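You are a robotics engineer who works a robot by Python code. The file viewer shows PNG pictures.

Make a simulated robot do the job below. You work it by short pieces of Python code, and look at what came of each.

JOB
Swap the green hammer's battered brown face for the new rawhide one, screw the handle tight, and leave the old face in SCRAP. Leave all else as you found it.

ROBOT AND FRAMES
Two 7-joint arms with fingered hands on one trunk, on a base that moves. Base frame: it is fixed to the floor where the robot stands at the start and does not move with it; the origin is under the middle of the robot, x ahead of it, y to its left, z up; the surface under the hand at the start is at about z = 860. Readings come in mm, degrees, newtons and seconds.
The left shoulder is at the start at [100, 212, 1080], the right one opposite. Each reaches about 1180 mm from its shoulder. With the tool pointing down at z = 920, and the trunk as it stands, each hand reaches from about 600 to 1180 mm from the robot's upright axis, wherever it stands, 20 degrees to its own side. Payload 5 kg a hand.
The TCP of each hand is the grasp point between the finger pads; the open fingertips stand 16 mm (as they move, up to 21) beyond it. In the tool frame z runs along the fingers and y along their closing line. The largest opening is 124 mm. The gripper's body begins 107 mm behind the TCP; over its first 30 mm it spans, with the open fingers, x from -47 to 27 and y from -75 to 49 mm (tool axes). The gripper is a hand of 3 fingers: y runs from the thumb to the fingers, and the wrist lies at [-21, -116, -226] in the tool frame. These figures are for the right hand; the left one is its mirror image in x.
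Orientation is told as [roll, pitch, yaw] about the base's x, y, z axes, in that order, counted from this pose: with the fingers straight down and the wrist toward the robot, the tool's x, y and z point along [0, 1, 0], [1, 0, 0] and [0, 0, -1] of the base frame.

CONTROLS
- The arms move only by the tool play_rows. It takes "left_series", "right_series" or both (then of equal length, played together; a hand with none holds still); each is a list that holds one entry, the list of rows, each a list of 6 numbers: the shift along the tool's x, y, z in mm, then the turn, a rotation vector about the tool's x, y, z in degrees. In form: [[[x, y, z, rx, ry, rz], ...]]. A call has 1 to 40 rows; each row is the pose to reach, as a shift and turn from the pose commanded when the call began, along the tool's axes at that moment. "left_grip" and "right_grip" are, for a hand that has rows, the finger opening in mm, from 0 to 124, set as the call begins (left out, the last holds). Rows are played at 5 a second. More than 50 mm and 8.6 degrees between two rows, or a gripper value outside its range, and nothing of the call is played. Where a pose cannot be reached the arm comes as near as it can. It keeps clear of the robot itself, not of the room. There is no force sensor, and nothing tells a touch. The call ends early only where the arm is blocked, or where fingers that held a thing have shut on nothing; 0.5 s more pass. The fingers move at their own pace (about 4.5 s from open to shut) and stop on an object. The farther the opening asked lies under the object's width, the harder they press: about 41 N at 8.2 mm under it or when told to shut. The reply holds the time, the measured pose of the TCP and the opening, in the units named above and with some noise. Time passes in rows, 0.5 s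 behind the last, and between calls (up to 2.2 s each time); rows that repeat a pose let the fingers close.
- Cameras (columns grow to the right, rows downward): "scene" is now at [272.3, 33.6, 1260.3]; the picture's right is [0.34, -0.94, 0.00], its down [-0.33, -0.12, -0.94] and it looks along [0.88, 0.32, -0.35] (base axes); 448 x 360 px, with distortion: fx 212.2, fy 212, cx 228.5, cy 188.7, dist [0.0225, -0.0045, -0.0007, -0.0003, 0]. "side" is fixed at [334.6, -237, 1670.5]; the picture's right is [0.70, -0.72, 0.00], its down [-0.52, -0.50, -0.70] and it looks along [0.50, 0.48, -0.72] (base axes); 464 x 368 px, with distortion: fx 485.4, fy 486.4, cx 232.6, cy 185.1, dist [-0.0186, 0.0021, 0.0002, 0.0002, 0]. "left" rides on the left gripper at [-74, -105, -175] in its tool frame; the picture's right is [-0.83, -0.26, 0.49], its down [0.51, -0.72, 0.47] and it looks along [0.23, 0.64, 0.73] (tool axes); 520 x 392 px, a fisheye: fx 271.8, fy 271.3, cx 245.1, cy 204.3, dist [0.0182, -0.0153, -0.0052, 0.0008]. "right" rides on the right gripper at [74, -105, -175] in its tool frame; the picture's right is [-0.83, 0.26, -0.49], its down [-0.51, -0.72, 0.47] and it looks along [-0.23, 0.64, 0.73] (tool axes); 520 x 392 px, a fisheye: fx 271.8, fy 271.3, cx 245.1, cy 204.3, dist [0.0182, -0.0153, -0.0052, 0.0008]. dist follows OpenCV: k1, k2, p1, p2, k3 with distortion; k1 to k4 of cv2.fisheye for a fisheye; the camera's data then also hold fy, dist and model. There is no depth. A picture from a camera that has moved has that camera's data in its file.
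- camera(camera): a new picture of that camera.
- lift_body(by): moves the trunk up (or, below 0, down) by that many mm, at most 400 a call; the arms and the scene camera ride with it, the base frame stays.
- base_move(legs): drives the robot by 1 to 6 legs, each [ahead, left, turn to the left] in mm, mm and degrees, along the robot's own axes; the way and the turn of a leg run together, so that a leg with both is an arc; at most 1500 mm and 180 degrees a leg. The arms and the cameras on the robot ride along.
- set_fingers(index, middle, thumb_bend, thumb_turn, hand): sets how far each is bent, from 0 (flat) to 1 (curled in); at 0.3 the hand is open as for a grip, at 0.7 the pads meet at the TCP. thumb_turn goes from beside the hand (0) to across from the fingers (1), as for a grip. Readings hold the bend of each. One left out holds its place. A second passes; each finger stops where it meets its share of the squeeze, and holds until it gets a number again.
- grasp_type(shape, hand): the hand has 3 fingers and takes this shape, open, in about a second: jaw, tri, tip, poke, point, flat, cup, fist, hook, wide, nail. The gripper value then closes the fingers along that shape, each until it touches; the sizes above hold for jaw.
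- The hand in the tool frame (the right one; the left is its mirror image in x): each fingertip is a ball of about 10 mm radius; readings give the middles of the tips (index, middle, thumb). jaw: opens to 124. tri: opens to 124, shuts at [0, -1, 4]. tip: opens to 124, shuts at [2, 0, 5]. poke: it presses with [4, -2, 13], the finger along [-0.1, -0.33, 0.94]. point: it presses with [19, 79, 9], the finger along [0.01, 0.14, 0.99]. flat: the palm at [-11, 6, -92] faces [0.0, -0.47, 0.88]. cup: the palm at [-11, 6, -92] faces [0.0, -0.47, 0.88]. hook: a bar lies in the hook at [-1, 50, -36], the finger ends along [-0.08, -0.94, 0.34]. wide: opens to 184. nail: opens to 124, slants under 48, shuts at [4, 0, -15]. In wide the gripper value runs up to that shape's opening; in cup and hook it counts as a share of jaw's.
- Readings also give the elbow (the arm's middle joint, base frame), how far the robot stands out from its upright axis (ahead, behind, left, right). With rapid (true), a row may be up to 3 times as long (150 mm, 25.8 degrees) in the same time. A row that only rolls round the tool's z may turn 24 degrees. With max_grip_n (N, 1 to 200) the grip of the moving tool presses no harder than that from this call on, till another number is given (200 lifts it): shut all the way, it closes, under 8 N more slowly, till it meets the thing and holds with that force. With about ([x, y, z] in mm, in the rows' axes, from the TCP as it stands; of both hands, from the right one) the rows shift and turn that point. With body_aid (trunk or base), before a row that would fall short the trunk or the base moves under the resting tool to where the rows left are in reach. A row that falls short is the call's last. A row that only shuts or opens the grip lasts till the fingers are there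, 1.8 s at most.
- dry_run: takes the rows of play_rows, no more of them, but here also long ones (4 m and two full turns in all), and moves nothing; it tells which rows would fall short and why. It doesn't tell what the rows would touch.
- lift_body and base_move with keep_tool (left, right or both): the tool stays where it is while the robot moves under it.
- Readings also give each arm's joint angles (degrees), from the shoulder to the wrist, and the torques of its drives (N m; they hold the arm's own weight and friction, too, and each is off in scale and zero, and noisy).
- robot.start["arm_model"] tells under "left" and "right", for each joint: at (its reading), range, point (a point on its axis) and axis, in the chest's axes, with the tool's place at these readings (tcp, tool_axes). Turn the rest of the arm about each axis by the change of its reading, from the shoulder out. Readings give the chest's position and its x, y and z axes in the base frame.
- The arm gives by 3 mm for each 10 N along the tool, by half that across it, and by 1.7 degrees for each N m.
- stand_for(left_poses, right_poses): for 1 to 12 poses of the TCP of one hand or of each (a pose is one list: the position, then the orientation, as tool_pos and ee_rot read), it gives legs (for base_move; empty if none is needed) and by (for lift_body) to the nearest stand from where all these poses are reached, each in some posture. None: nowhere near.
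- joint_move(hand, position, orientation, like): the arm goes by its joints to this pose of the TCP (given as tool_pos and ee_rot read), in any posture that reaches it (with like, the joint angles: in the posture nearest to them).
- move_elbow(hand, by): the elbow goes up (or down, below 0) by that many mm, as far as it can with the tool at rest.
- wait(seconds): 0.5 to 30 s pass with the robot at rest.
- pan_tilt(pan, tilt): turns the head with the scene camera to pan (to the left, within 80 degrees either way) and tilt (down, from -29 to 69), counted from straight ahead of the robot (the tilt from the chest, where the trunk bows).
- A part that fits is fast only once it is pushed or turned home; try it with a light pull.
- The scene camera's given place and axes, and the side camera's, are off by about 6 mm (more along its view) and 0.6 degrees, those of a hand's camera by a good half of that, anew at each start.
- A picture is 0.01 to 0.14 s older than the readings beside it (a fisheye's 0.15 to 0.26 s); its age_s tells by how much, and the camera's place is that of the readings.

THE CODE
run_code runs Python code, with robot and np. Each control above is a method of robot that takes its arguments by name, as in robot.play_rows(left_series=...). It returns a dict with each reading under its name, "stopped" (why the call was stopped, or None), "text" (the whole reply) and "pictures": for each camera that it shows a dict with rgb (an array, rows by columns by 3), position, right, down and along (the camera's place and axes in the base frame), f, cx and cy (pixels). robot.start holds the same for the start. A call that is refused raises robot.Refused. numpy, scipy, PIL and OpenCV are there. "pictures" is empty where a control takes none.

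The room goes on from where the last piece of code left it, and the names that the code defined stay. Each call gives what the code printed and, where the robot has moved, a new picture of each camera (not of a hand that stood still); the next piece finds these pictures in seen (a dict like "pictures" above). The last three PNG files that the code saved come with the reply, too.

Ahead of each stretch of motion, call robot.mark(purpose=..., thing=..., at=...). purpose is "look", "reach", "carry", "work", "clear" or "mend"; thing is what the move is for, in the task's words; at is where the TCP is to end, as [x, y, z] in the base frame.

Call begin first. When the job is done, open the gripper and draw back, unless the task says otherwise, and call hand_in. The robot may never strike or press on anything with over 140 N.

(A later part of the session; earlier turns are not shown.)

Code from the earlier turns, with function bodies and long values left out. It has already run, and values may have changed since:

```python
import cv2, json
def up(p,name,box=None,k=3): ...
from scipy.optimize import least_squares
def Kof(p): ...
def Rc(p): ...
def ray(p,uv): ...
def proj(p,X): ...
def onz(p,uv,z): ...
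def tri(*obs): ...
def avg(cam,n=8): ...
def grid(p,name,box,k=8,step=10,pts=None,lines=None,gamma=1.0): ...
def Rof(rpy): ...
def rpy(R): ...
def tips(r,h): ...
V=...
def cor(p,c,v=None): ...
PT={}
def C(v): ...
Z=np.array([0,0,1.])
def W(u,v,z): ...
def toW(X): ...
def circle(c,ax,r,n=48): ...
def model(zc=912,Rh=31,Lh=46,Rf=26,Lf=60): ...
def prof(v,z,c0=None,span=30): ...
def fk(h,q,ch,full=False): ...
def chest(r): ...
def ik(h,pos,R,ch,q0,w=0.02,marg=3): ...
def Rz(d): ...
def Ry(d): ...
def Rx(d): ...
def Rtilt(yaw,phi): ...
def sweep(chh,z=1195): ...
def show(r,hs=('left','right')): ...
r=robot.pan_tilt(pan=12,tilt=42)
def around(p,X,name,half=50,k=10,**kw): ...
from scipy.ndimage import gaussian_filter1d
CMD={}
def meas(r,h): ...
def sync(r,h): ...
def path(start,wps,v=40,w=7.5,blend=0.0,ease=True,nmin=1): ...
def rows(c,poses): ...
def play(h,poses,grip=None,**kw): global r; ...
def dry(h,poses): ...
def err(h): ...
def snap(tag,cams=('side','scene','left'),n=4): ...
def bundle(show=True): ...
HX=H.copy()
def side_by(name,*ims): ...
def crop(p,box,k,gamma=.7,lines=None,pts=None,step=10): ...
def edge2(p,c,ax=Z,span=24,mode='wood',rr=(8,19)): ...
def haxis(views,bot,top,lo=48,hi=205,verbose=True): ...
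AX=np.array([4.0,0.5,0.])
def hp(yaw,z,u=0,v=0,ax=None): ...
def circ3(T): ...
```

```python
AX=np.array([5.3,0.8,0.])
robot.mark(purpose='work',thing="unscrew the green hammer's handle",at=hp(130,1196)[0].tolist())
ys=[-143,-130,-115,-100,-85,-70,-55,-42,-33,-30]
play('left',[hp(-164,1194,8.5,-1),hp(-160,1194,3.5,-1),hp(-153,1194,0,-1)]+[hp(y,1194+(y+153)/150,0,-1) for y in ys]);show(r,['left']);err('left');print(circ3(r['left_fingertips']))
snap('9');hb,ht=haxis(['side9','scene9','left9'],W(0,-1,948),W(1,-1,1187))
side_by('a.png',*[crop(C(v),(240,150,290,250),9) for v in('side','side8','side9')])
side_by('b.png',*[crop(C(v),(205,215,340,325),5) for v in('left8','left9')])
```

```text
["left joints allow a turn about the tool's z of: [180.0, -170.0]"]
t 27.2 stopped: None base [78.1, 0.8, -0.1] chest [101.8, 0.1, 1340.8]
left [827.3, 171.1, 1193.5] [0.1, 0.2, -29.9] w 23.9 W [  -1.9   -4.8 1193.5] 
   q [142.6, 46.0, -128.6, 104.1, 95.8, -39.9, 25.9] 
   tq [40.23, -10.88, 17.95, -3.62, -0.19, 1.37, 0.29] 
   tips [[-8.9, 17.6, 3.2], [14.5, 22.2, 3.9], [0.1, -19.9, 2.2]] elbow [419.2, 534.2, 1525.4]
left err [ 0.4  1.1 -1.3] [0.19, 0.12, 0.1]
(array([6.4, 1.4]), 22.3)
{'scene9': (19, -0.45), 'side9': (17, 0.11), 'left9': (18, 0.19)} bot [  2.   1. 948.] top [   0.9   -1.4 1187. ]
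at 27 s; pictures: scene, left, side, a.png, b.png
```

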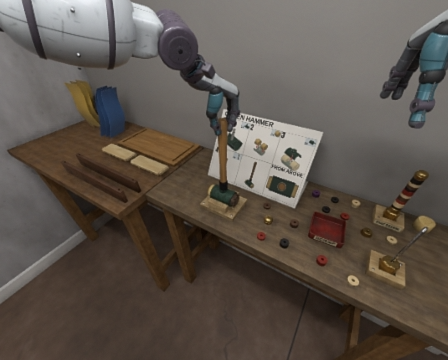

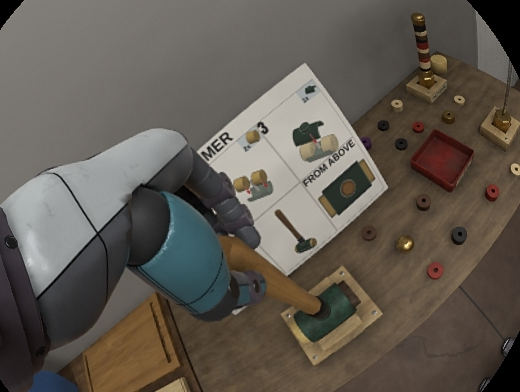

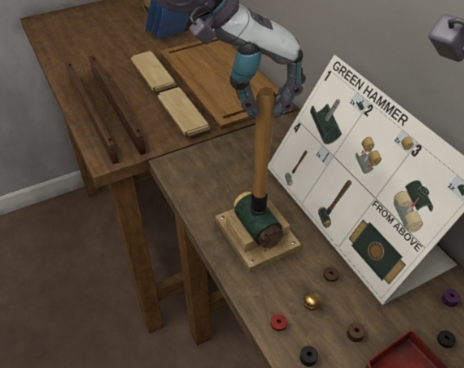

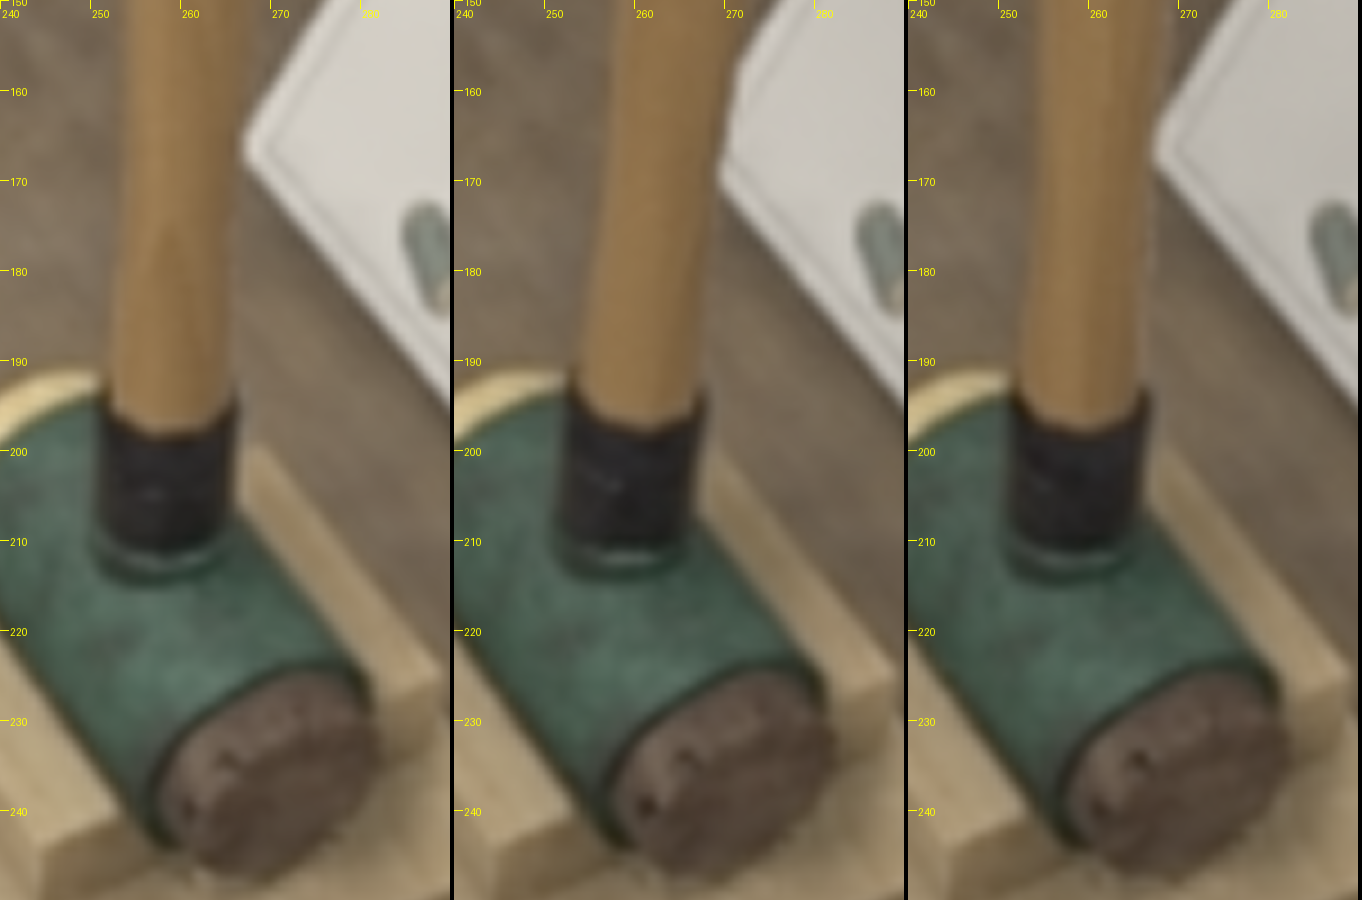

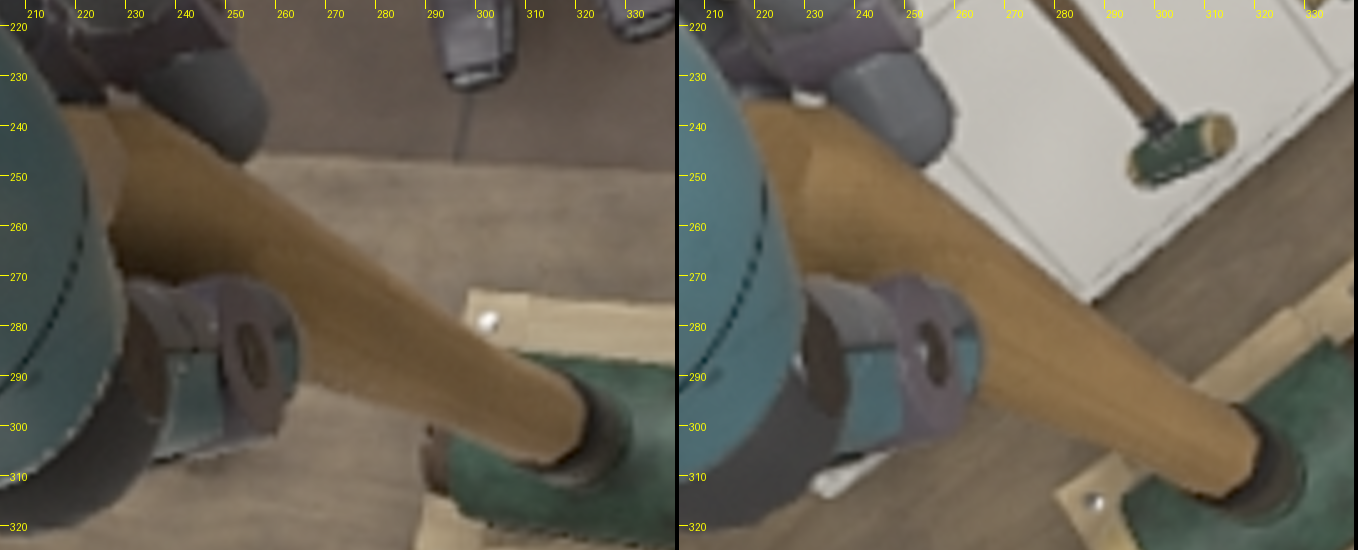

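```python
def yaws(y0,y1,step=16):
    n=int(np.ceil(abs(y1-y0)/step))+2;w=np.ones(n);w[0]=w[-1]=.35;w[1]=w[-2]=.75
    return list(y0+(y1-y0)*np.cumsum(w)/w.sum())
play('left',[hp(y,1194+(y+153)/150,0,-1) for y in yaws(-30,128)]);show(r,['left']);err('left');print(circ3(r['left_fingertips']))
snap('10');hb,ht=haxis(['side10','scene10','left10'],W(0,-1,948),W(1,-1,1187))
side_by('a.png',*[crop(C(v),(240,150,290,250),9) for v in('side','side9','side10')])
side_by('b.png',*[crop(C(v),(205,215,340,325),5) for v in('left9','left10')])
def ferz(v):
    p=V[v][1];col=p['rgbf'][188:206,255:262].mean(1);f=col[:,0];hi=f[:4].mean();lo=f[-4:].mean()
    return round(float(188-.5+((f-lo)/(hi-lo)).clip(0,1).sum()),2)
print([ferz(v) for v in('side','side4','side5','side9','side10')])
```

```text
["left joints allow a turn about the tool's z of: [330.0, -10.0]"]
t 30.0 stopped: None base [78.0, 0.8, -0.1] chest [101.9, 0.7, 1339.6]
left [835.4, 176.5, 1195.1] [-0.1, 0.1, 128.2] w 23.7 W [   4.2    2.8 1195.1] 
   q [134.0, 17.2, -128.8, 72.1, 118.3, -109.2, 168.4] 
   tq [52.51, -2.53, 15.45, -7.03, -0.27, -1.12, 0.08] 
   tips [[-8.2, 18.2, 3.7], [15.5, 21.2, 4.2], [-1.3, -20.7, 2.9]] elbow [543.0, 325.4, 1529.4]
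left err [ 0.5 -0.3 -0.8] [-0.02, -0.14, 0.2]
(array([6.1, 0.7]), 22.6)
{'scene10': (19, -0.16), 'left10': (16, -0.05), 'side10': (17, 0.02)} bot [ -0.   -0.1 948. ] top [   0.6   -1.1 1187. ]
[197.86, 197.84, 197.56, 197.33, 197.2]
at 30 s; pictures: scene, left, side, a.png, b.png
```

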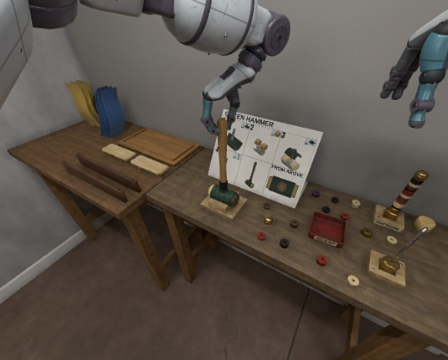

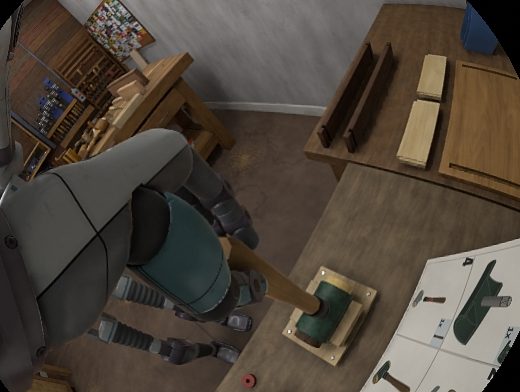

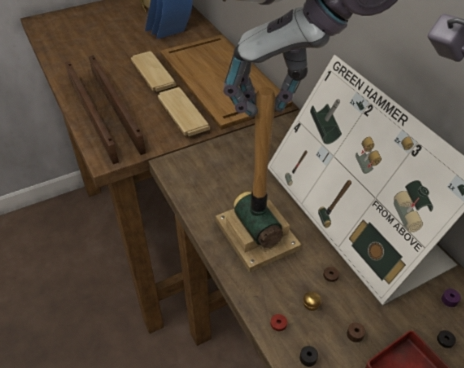

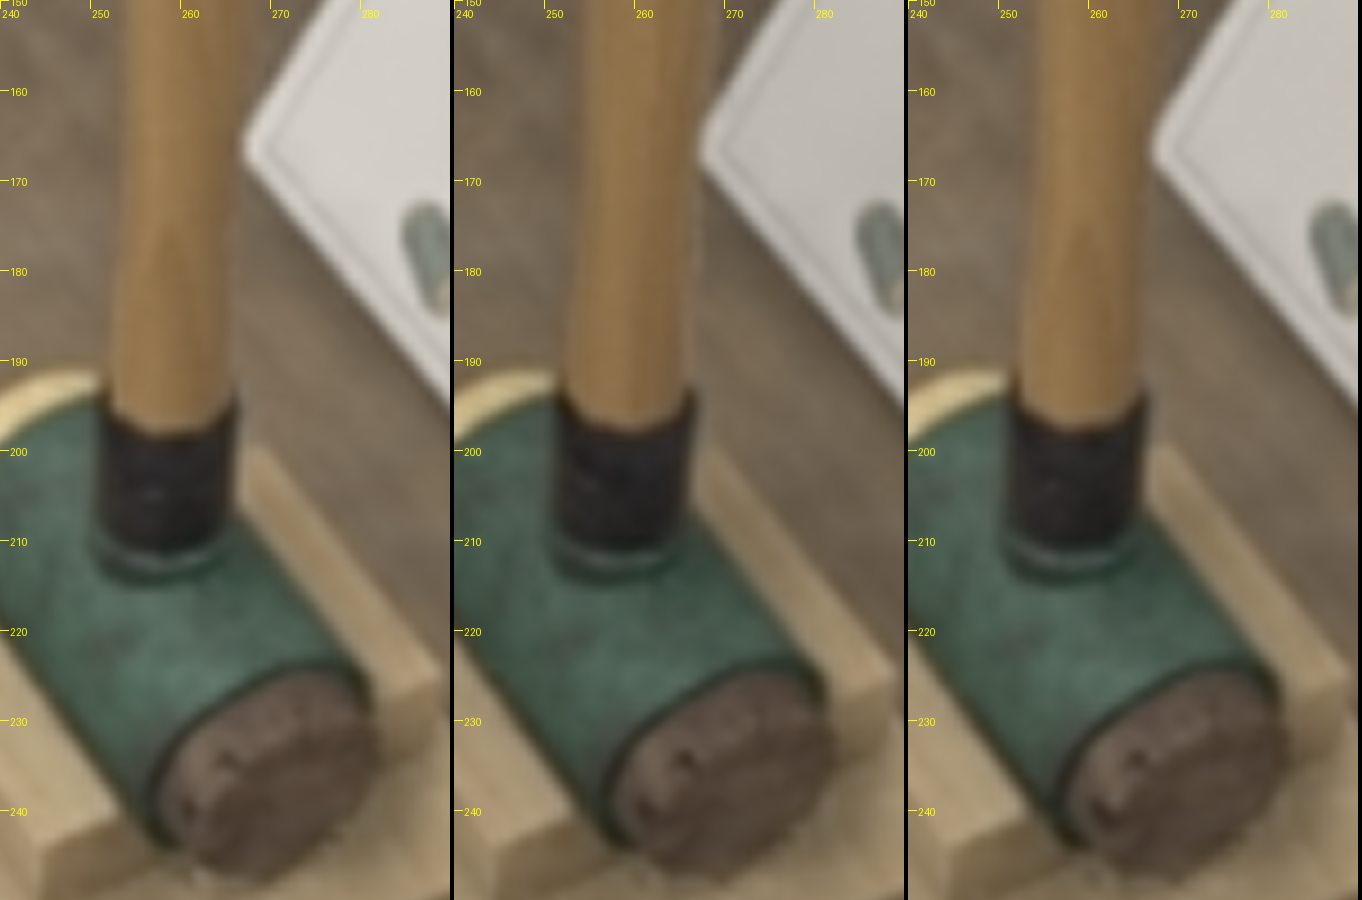

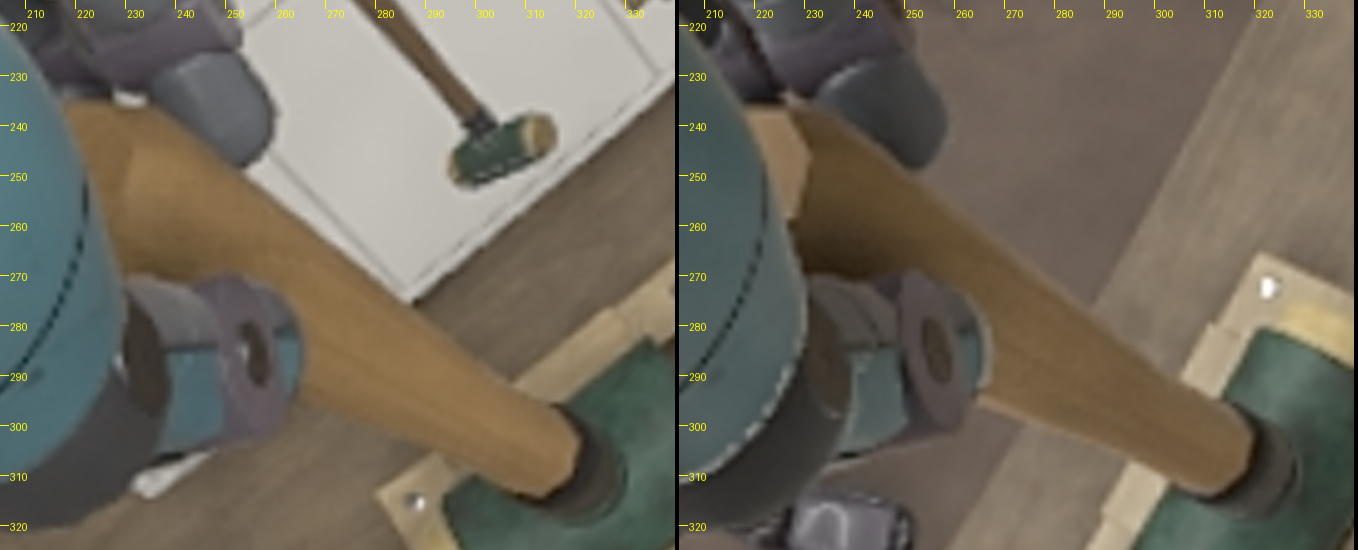

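```python
robot.mark(purpose='work',thing="light pull on the green hammer's handle",at=hp(128,1201)[0].tolist())
play('left',[hp(128,1198.5,0,-1),hp(128,1201,0,-1)]);show(r,['left']);err('left')
snap('11')
side_by('a.png',*[crop(C(v),(228,180,295,255),10) for v in('side10','side11')])
side_by('b.png',*[crop(C(v),(200,170,250,220),13) for v in('scene10','scene11')])
def shift(v1,v2,box):
    x0,y0,x1,y1=box;f=lambda v:V[v][1]['rgbf'].mean(2).astype(np.float32)
    M=np.array([[1,0,x0],[0,1,y0]],np.float32)
    cc,M=cv2.findTransformECC(f(v1)[y0:y1,x0:x1],f(v2),M,cv2.MOTION_TRANSLATION,(3,100,1e-6),None,1)
    return round(float(M[0,2]-x0),2),round(float(M[1,2]-y0),2),round(cc,3)
print('ferrule',shift('side10','side11',(251,190,266,203)),'head',shift('side10','side11',(230,188,249,212)),'head vs start',shift('side','side10',(230,188,249,212)))
```

```text
["left joints allow a turn about the tool's z of: [330.0, -10.0]"]
t 30.8 stopped: None base [78.1, 0.8, -0.1] chest [102.7, 0.4, 1338.8]
left [836.9, 175.6, 1194.9] [0.0, -0.1, 128.0] w 23.7 W [   5.9    2.4 1194.9] 
   q [134.2, 17.3, -128.7, 72.3, 118.2, -109.4, 168.3] 
   tq [59.04, -1.54, 15.78, -8.37, -1.17, -2.52, 0.21] 
   tips [[-8.2, 18.2, 3.7], [15.5, 21.2, 4.2], [-1.3, -20.7, 2.9]] elbow [545.4, 325.4, 1532.1]
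left err [ 2.  -1.2 -6.1] [0.08, 0.06, 0.0]
ferrule (0.08, -0.12, 0.999) head (-0.0, 0.01, 1.0) head vs start (-0.03, -0.05, 0.999)
at 31 s; pictures: scene, side, a.png, b.png
```

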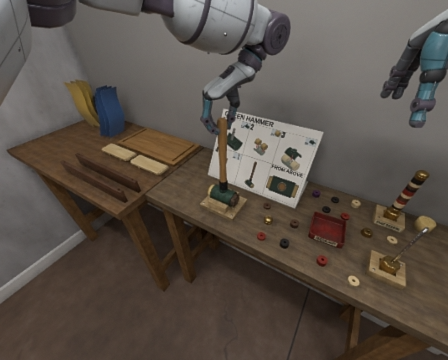

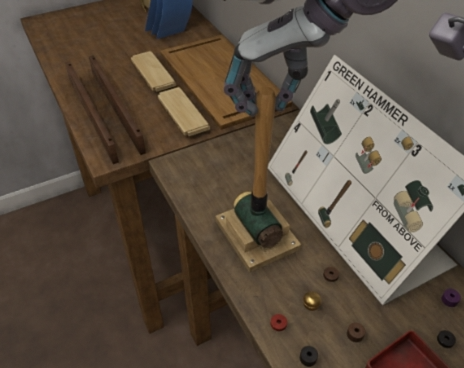

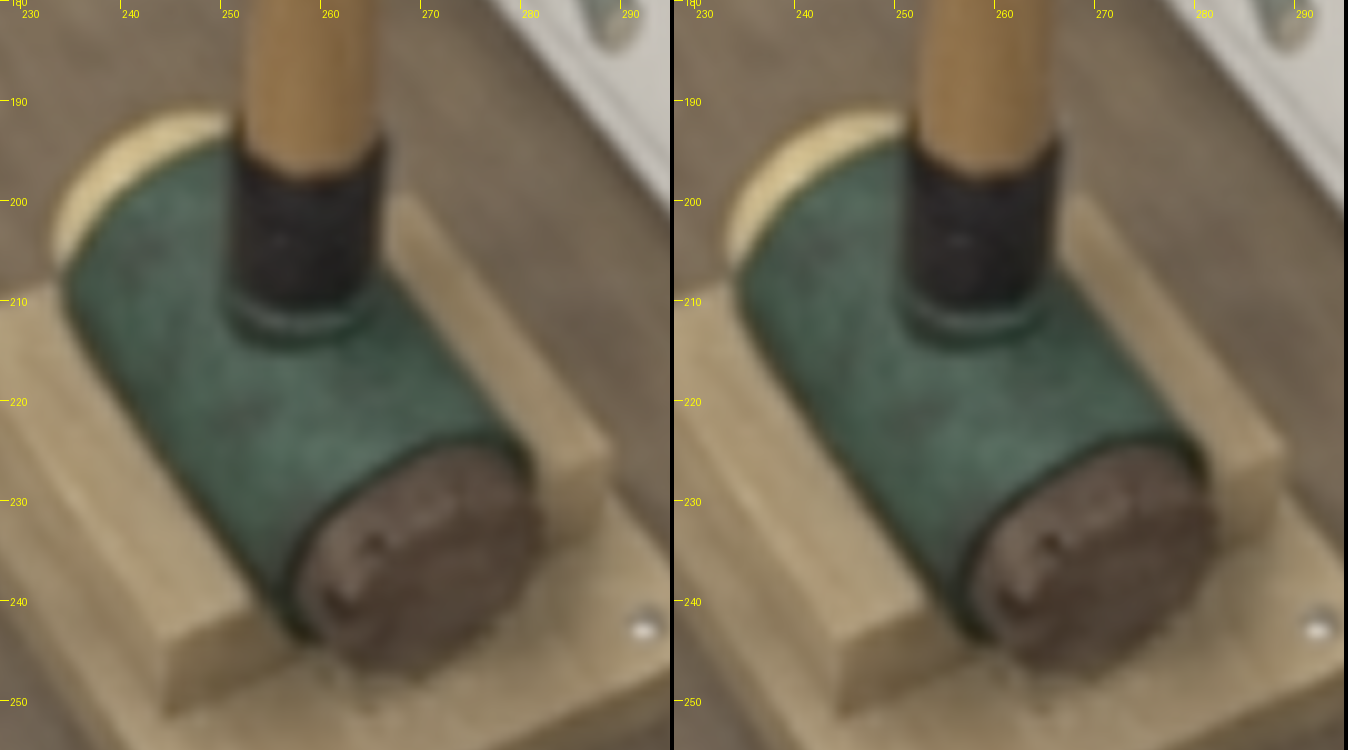

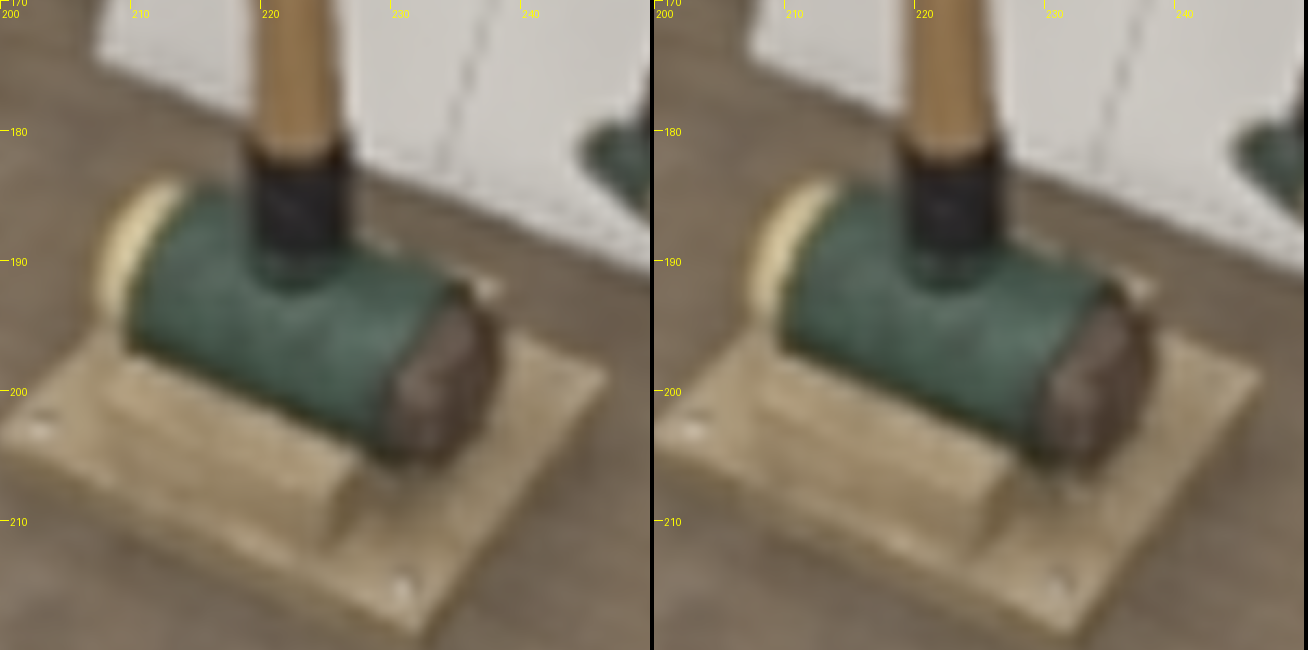

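```python
robot.mark(purpose='work',thing="unscrew the green hammer's handle",at=hp(-165,1196)[0].tolist())
play('left',[hp(128,1197,0,-1),hp(128,1196,0,-1)],grip=46);print(r['left_width'])
play('left',[hp(y,1196,0,-1) for y in yaws(128,-165,21)]);err('left')
play('left',[CMD['left']],grip=18);print(r['left_width'],r['left_fingertips'],circ3(r['left_fingertips']));err('left')
c,rad=circ3(r['left_fingertips'])
if abs(c[0]-5.5)<3:
    play('left',[hp(y,1196+min(4.5,(y+165)/35),0,-1) for y in yaws(-165,30)]);show(r,['left']);err('left');print(circ3(r['left_fingertips']))
snap('12');hb,ht=haxis(['side12','scene12','left12'],W(0,-1,950),W(1,-1,1187))
side_by('a.png',*[crop(C(v),(228,180,295,255),10) for v in('side10','side12')]);print(ferz('side12'))
```

```text
["left joints allow a turn about the tool's z of: [330.0, -10.0]"]
30.1
["left joints allow a turn about the tool's z of: [40.0, -300.0]"]
left err [ 0.8  0.4 -0.4] [0.07, 0.12, -0.0]
["left joints allow a turn about the tool's z of: [40.0, -300.0]"]
22.7 [[-8.6, 16.2, 4.3], [16.7, 22.4, 4.7], [-1.4, -21.1, 3.6]] (array([8.7, 0.2]), 23.6)
left err [ 1.1  0.9 -1.2] [0.02, 0.32, -0.1]
{'left12': (17, -0.23), 'scene12': (19, 0.1), 'side12': (17, -0.84)} bot [ -2.2  -2.2 950. ] top [  -0.    -1.5 1187. ]
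197.07
at 37 s; pictures: scene, left, side, a.png
```

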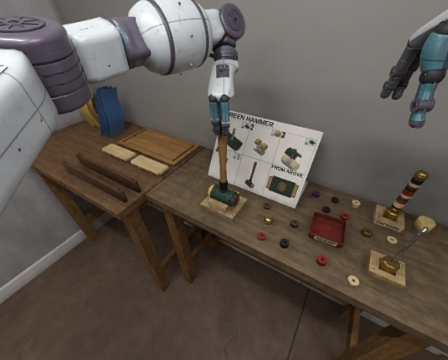

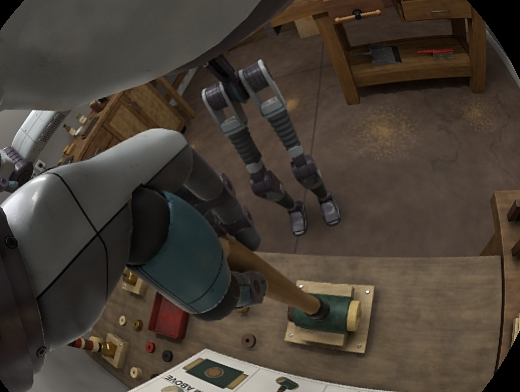

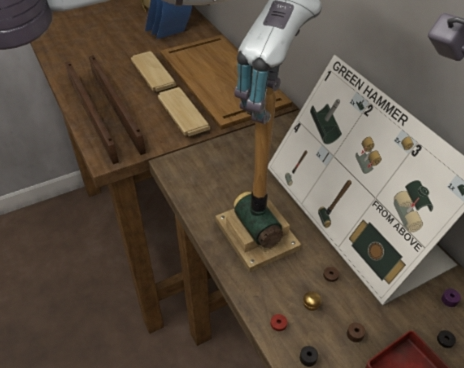

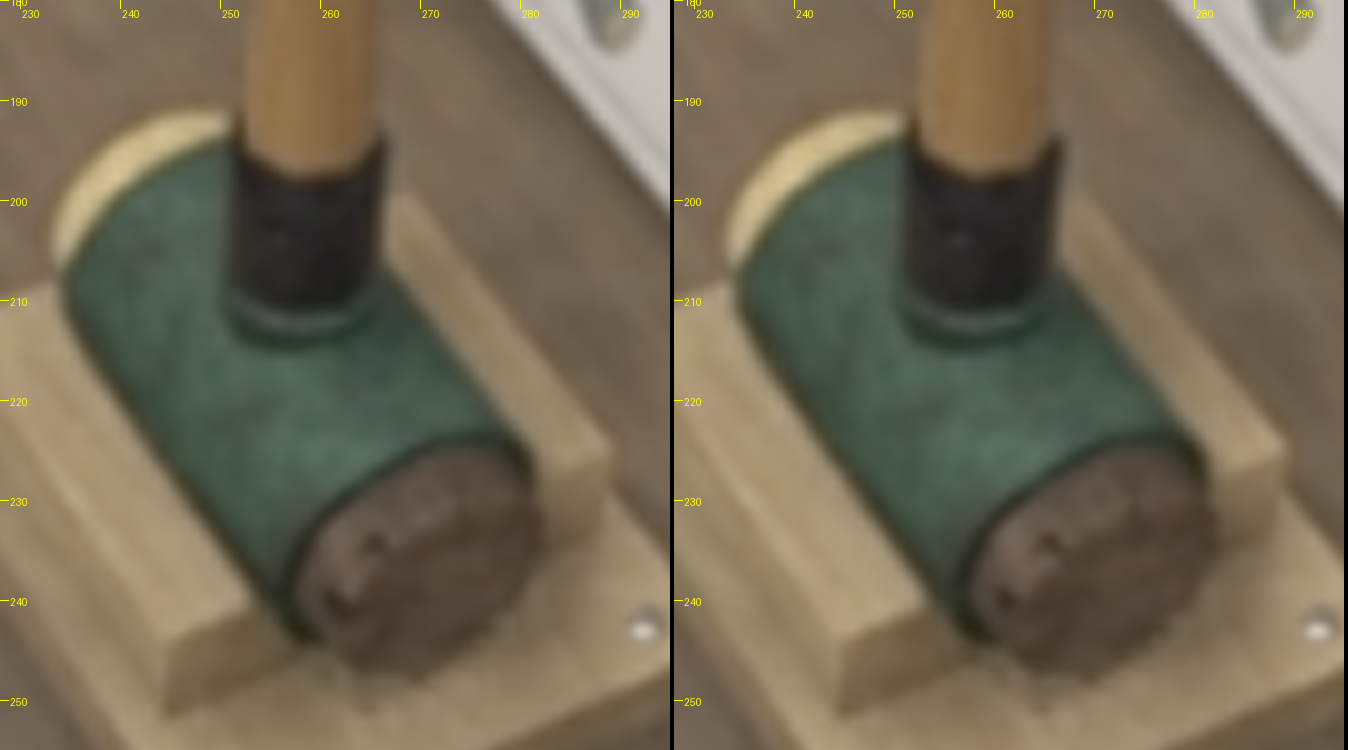

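```python
robot.mark(purpose='work',thing="unscrew the green hammer's handle",at=hp(30,1200)[0].tolist())
play('left',[hp(y,1196+min(4.5,(y+165)/35),0,-1) for y in yaws(-165,30)]);show(r,['left']);err('left');print(circ3(r['left_fingertips']))
snap('13');hb,ht=haxis(['side13','scene13','left13'],W(0,-1,950),W(1,-1,1187))
side_by('a.png',*[crop(C(v),(228,160,295,255),10) for v in('side12','side13')]);print(ferz('side13'))
```

```text
["left joints allow a turn about the tool's z of: [240.0, -110.0]"]
t 40.6 stopped: None base [78.1, 0.8, -0.1] chest [103.2, -1.2, 1338.9]
left [833.8, 169.0, 1197.8] [0.2, 0.2, 30.0] w 21.4 W [   5.    -4.8 1197.8] 
   q [142.2, 35.6, -125.9, 105.9, 76.2, -73.3, 99.2] 
   tq [47.3, -6.03, 20.6, -7.92, -2.33, -0.54, 0.2] 
   tips [[-9.7, 17.1, 3.7], [16.7, 22.4, 4.7], [0.2, -20.8, 3.8]] elbow [464.0, 464.4, 1553.3]
left err [ 1.6 -0.2 -2.7] [0.07, 0.27, -0.0]
(array([7.2, 1.3]), 23.2)
{'left13': (14, 0.19), 'side13': (19, -1.19), 'scene13': (20, 0.18)} bot [ -1.1   2.2 950. ] top [  -3.4   -4.1 1187. ]
196.61
at 41 s; pictures: scene, left, side, a.png
```

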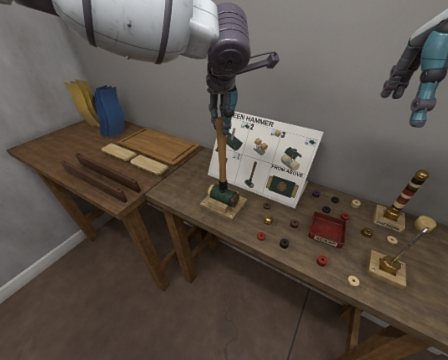

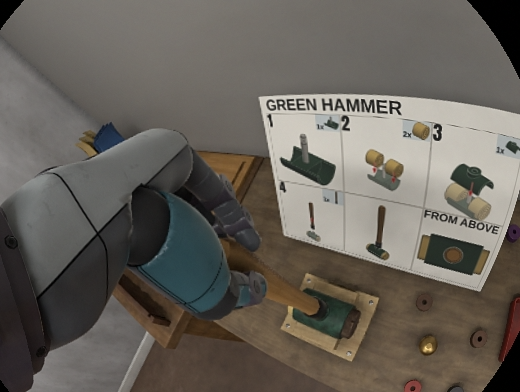

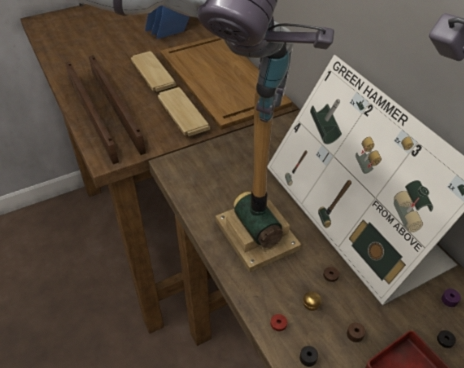

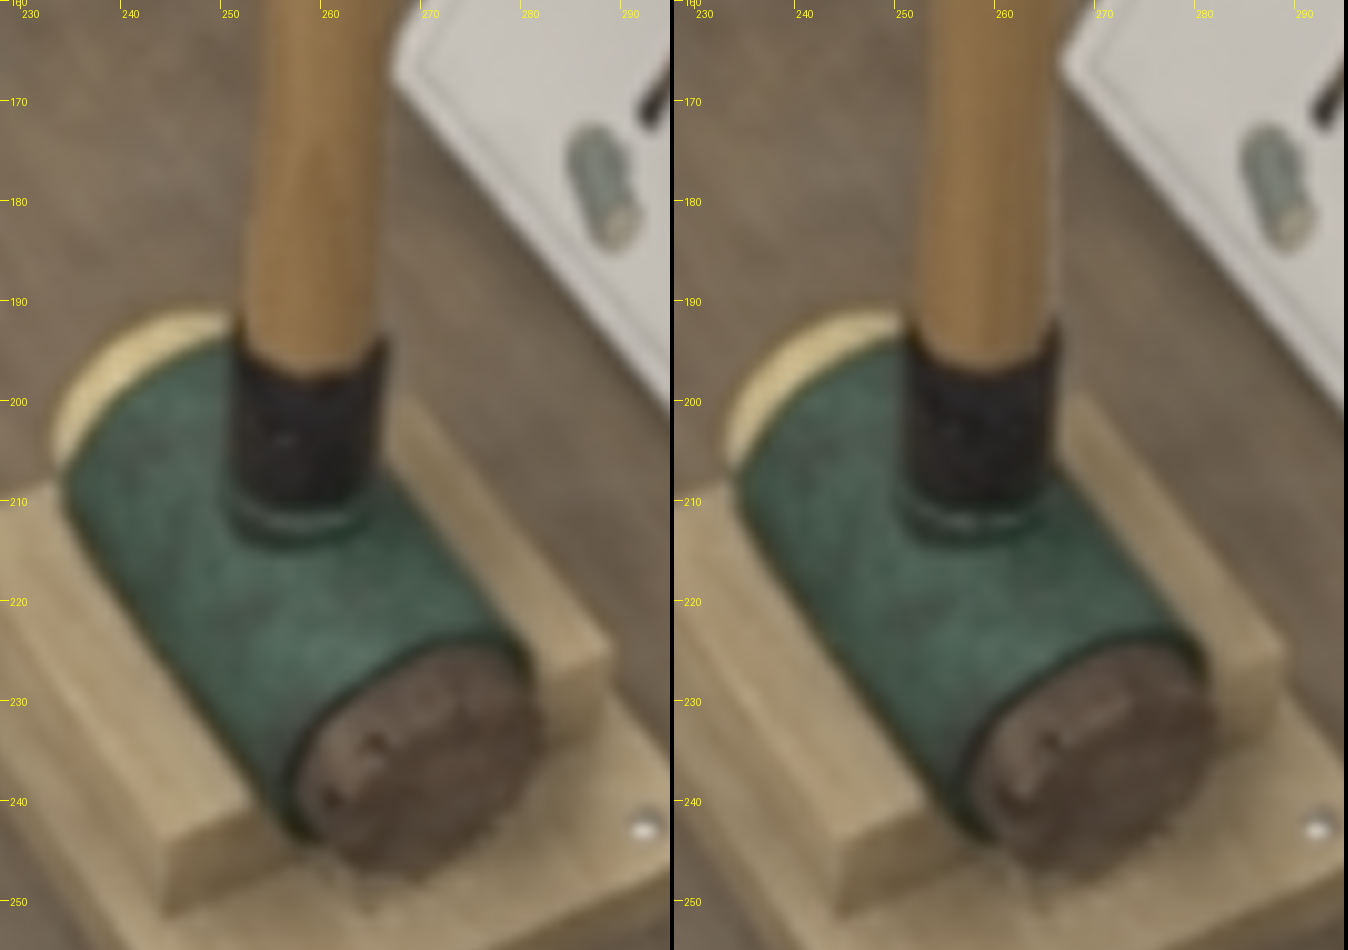

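```python
AX=np.array([6,0.8,0.])
play('left',[hp(y,1200.5+(y-30)/98*3,0,-.7) for y in yaws(30,128)]);show(r,['left']);err('left');print(circ3(r['left_fingertips']))
snap('14');hb,ht=haxis(['side14','scene14','left14'],W(0,-1,952),W(1,-1,1187))
side_by('a.png',*[crop(C(v),(228,160,295,255),10) for v in('side13','side14')]);print(ferz('side14'))
```

```text
["left joints allow a turn about the tool's z of: [330.0, -10.0]"]
t 43.0 stopped: None base [78.1, 0.8, -0.1] chest [104.2, 0.7, 1339.6]
left [837.5, 177.8, 1199.0] [0.2, -0.2, 127.8] w 22.0 W [   5.8    4.7 1199. ] 
   q [133.1, 18.1, -126.4, 71.8, 116.6, -111.1, 168.2] 
   tq [58.51, -2.36, 16.58, -8.02, -0.89, -2.39, 0.31] 
   tips [[-8.2, 15.8, 3.8], [16.7, 22.4, 4.7], [0.2, -20.8, 3.8]] elbow [546.8, 330.9, 1523.9]
left err [ 2.   0.3 -4.5] [0.03, 0.28, -0.2]
(array([9.2, 0.5]), 23.1)
{'scene14': (19, 0.04), 'side14': (18, 0.08), 'left14': (16, 0.04)} bot [ -0.6  -1.2 952. ] top [  -0.1   -1.8 1187. ]
196.58
at 43 s; pictures: scene, left, side, a.png
```

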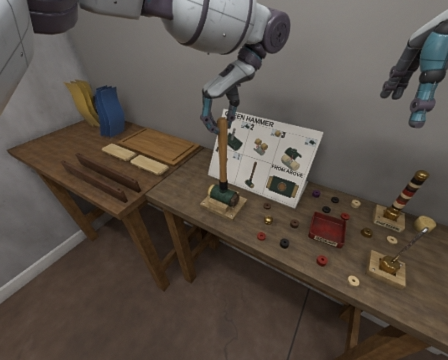

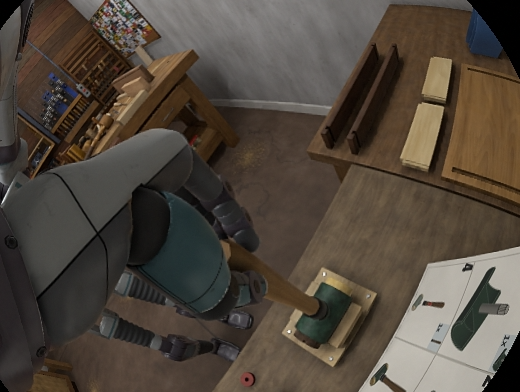

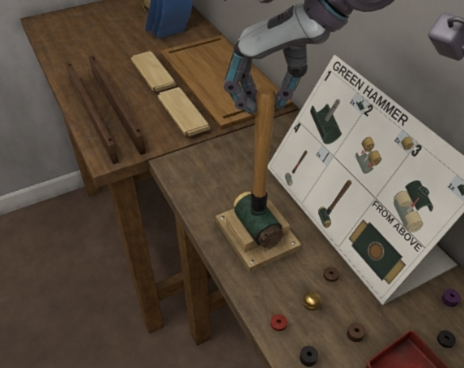

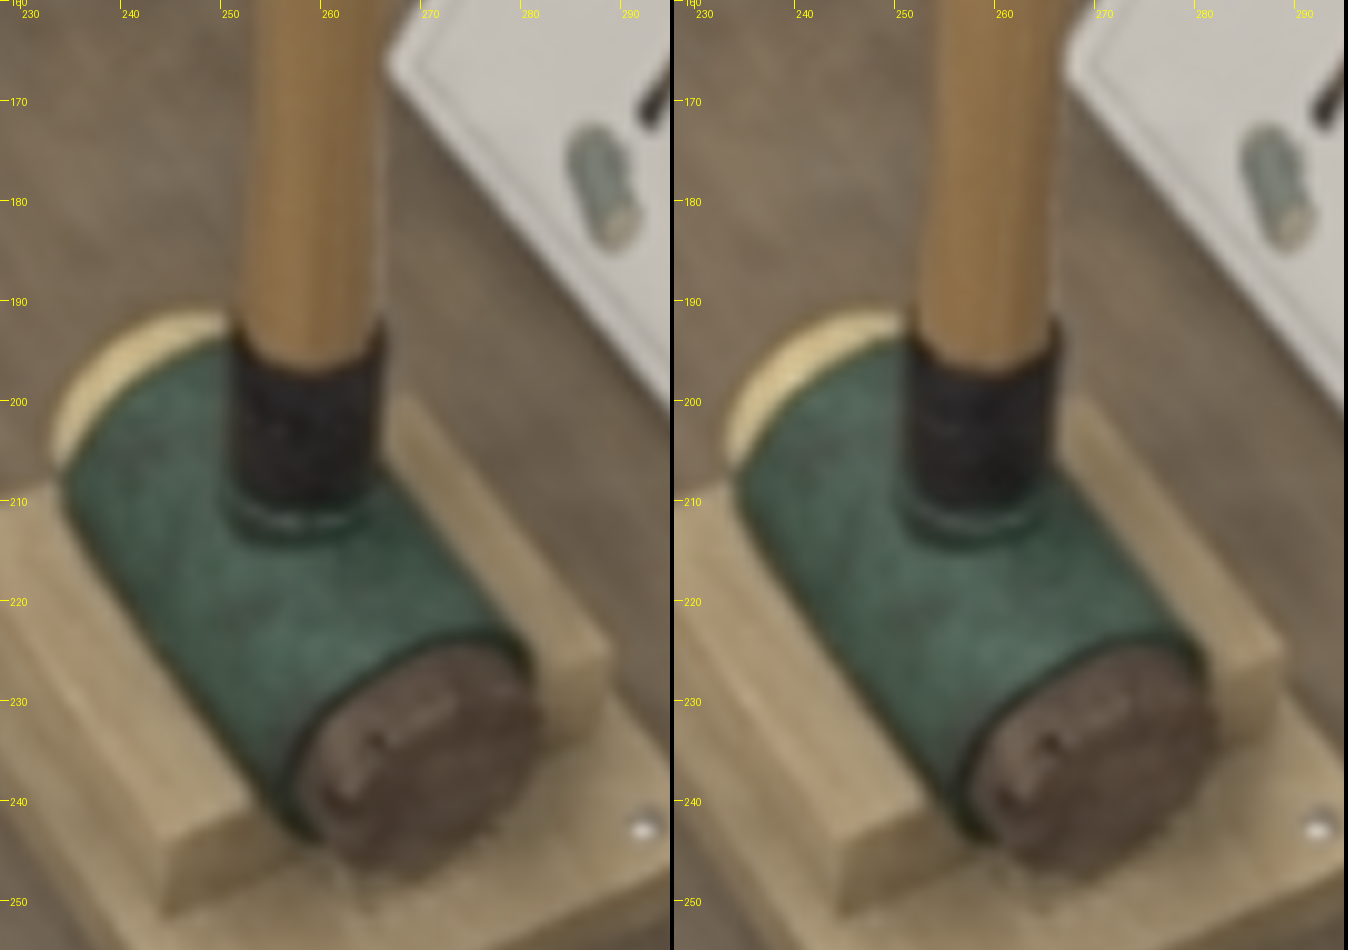

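```python
robot.mark(purpose='work',thing="unscrew the green hammer's handle",at=hp(-50,1203)[0].tolist())
play('left',[hp(128,1200,0,-.7),hp(128,1198,0,-.7)],grip=46)
AX=np.array([5.0,0.6,0.])
play('left',[hp(y,1198,0,-.7) for y in yaws(128,-165,21)]);err('left')
play('left',[CMD['left']],grip=18);print(r['left_width'],r['left_fingertips'],circ3(r['left_fingertips']));err('left')
if 19<r['left_width']<28:
    play('left',[hp(y,1198+min(6,(y+165)/14),0,-.7) for y in yaws(-165,-45)]);show(r,['left']);err('left');print(circ3(r['left_fingertips']))
snap('15');hb,ht=haxis(['side15','scene15','left15'],W(0,-1,952),W(1,-1,1187))
side_by('a.png',*[crop(C(v),(228,160,295,255),10) for v in('side14','side15')]);print(ferz('side15'))
```

```text
["left joints allow a turn about the tool's z of: [330.0, -10.0]"]
["left joints allow a turn about the tool's z of: [40.0, -300.0]"]
left err [ 0.7  0.1 -0.3] [-0.12, 0.07, 0.0]
["left joints allow a turn about the tool's z of: [40.0, -300.0]"]
21.0 [[-9.0, 17.2, 4.5], [15.1, 22.2, 4.7], [-1.3, -21.1, 3.1]] (array([7. , 0.5]), 23.2)
left err [ 1.1  0.3 -0.8] [0.04, 0.22, 0.1]
["left joints allow a turn about the tool's z of: [160.0, -180.0]"]
t 52.0 stopped: None base [78.1, 0.8, -0.1] chest [102.3, -0.2, 1337.9]
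left [827.4, 170.7, 1202.2] [-0.4, 0.2, -45.0] w 21.6 W [  -1.6   -5.1 1202.2] 
   q [135.5, 49.1, -118.0, 99.5, 108.3, -45.0, -0.8] 
   tq [41.57, -7.07, 20.6, -4.11, -0.05, 1.24, 0.21] 
   tips [[-8.1, 16.1, 3.9], [15.1, 22.2, 4.7], [-1.3, -21.1, 3.1]] elbow [426.5, 552.8, 1480.2]
left err [ 1.  -0.6 -1.8] [-0.14, 0.42, 0.0]
(array([ 8.6, -0.1]), 23.2)
{'scene15': (19, 0.92), 'left15': (18, -0.1), 'side15': (19, -0.08)} bot [ -1.2  -1.6 952. ] top [   2.     0.5 1187. ]
195.82
at 52 s; pictures: scene, left, side, a.png
```

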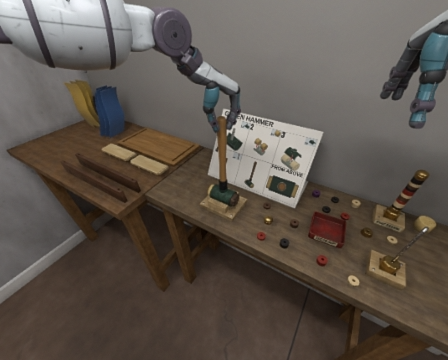

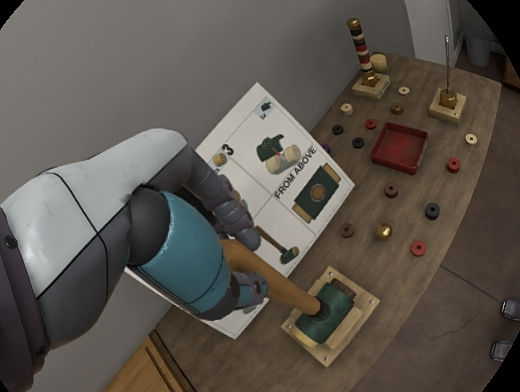

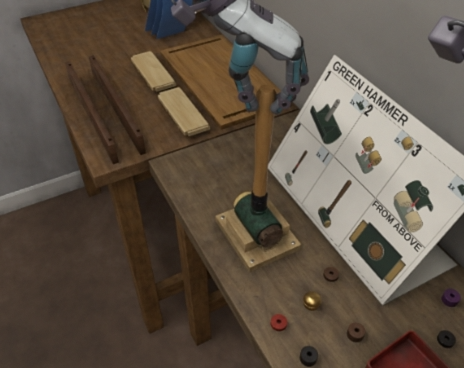

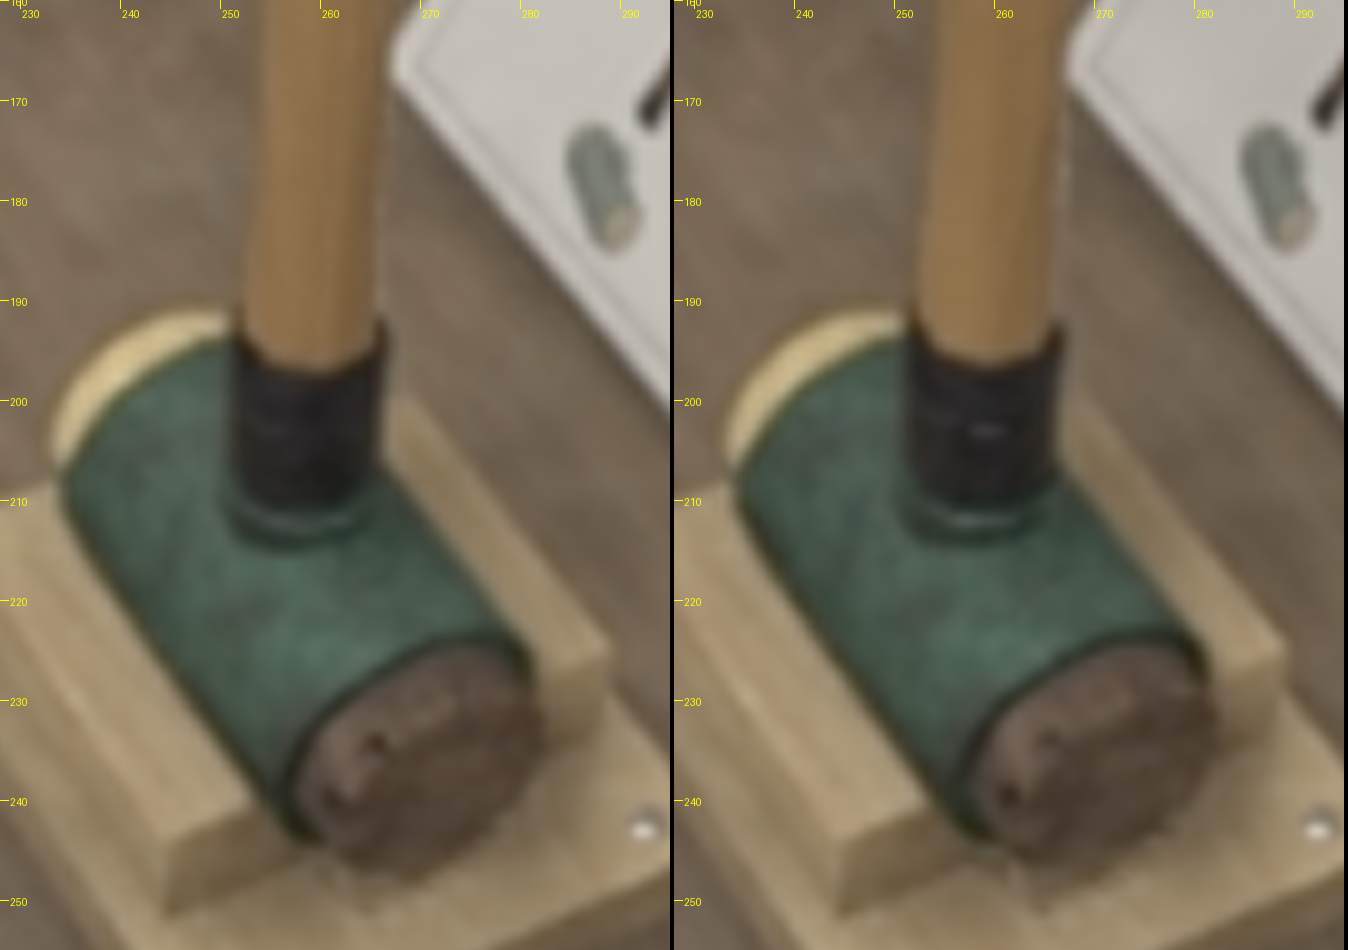

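```python
play('left',[hp(y,1204+(y+45)/55*4.5,0,-.7) for y in yaws(-45,10,13)]);show(r,['left']);err('left');print(circ3(r['left_fingertips']))
snap('16');hb,ht=haxis(['side16','scene16','left16'],W(0,-1,955),W(1,-1,1190))
side_by('a.png',*[crop(C(v),(228,160,295,255),10) for v in('side15','side16')]);print(ferz('side16'))
print('ferrule',shift('side15','side16',(251,188,266,201)),'head',shift('side','side16',(230,188,249,212)))
```

```text
["left joints allow a turn about the tool's z of: [220.0, -130.0]"]
t 53.9 stopped: None base [78.0, 0.7, -0.1] chest [101.2, -0.5, 1343.1]
left [831.8, 168.7, 1204.8] [0.2, 0.0, 10.1] w 21.5 W [   3.2   -5.7 1204.8] 
   q [139.3, 41.9, -121.9, 107.5, 73.7, -64.3, 79.3] 
   tq [43.12, -7.55, 18.33, -5.18, -1.73, 0.1, 0.2] 
   tips [[-8.6, 13.9, 3.7], [15.6, 22.0, 4.5], [-1.3, -21.1, 3.1]] elbow [444.0, 507.2, 1527.5]
left err [ 1.2 -0.7 -3.7] [0.2, 0.03, 0.1]
(array([ 9.7, -0.5]), 23.3)
{'left16': (15, 0.24), 'scene16': (19, 0.07), 'side16': (19, -0.75)} bot [ -0.8   1.3 955. ] top [  -3.1    0.4 1190. ]
195.85
ferrule (-0.44, -0.14, 0.99) head (-0.19, -0.16, 0.994)
at 54 s; pictures: scene, left, side, a.png
```

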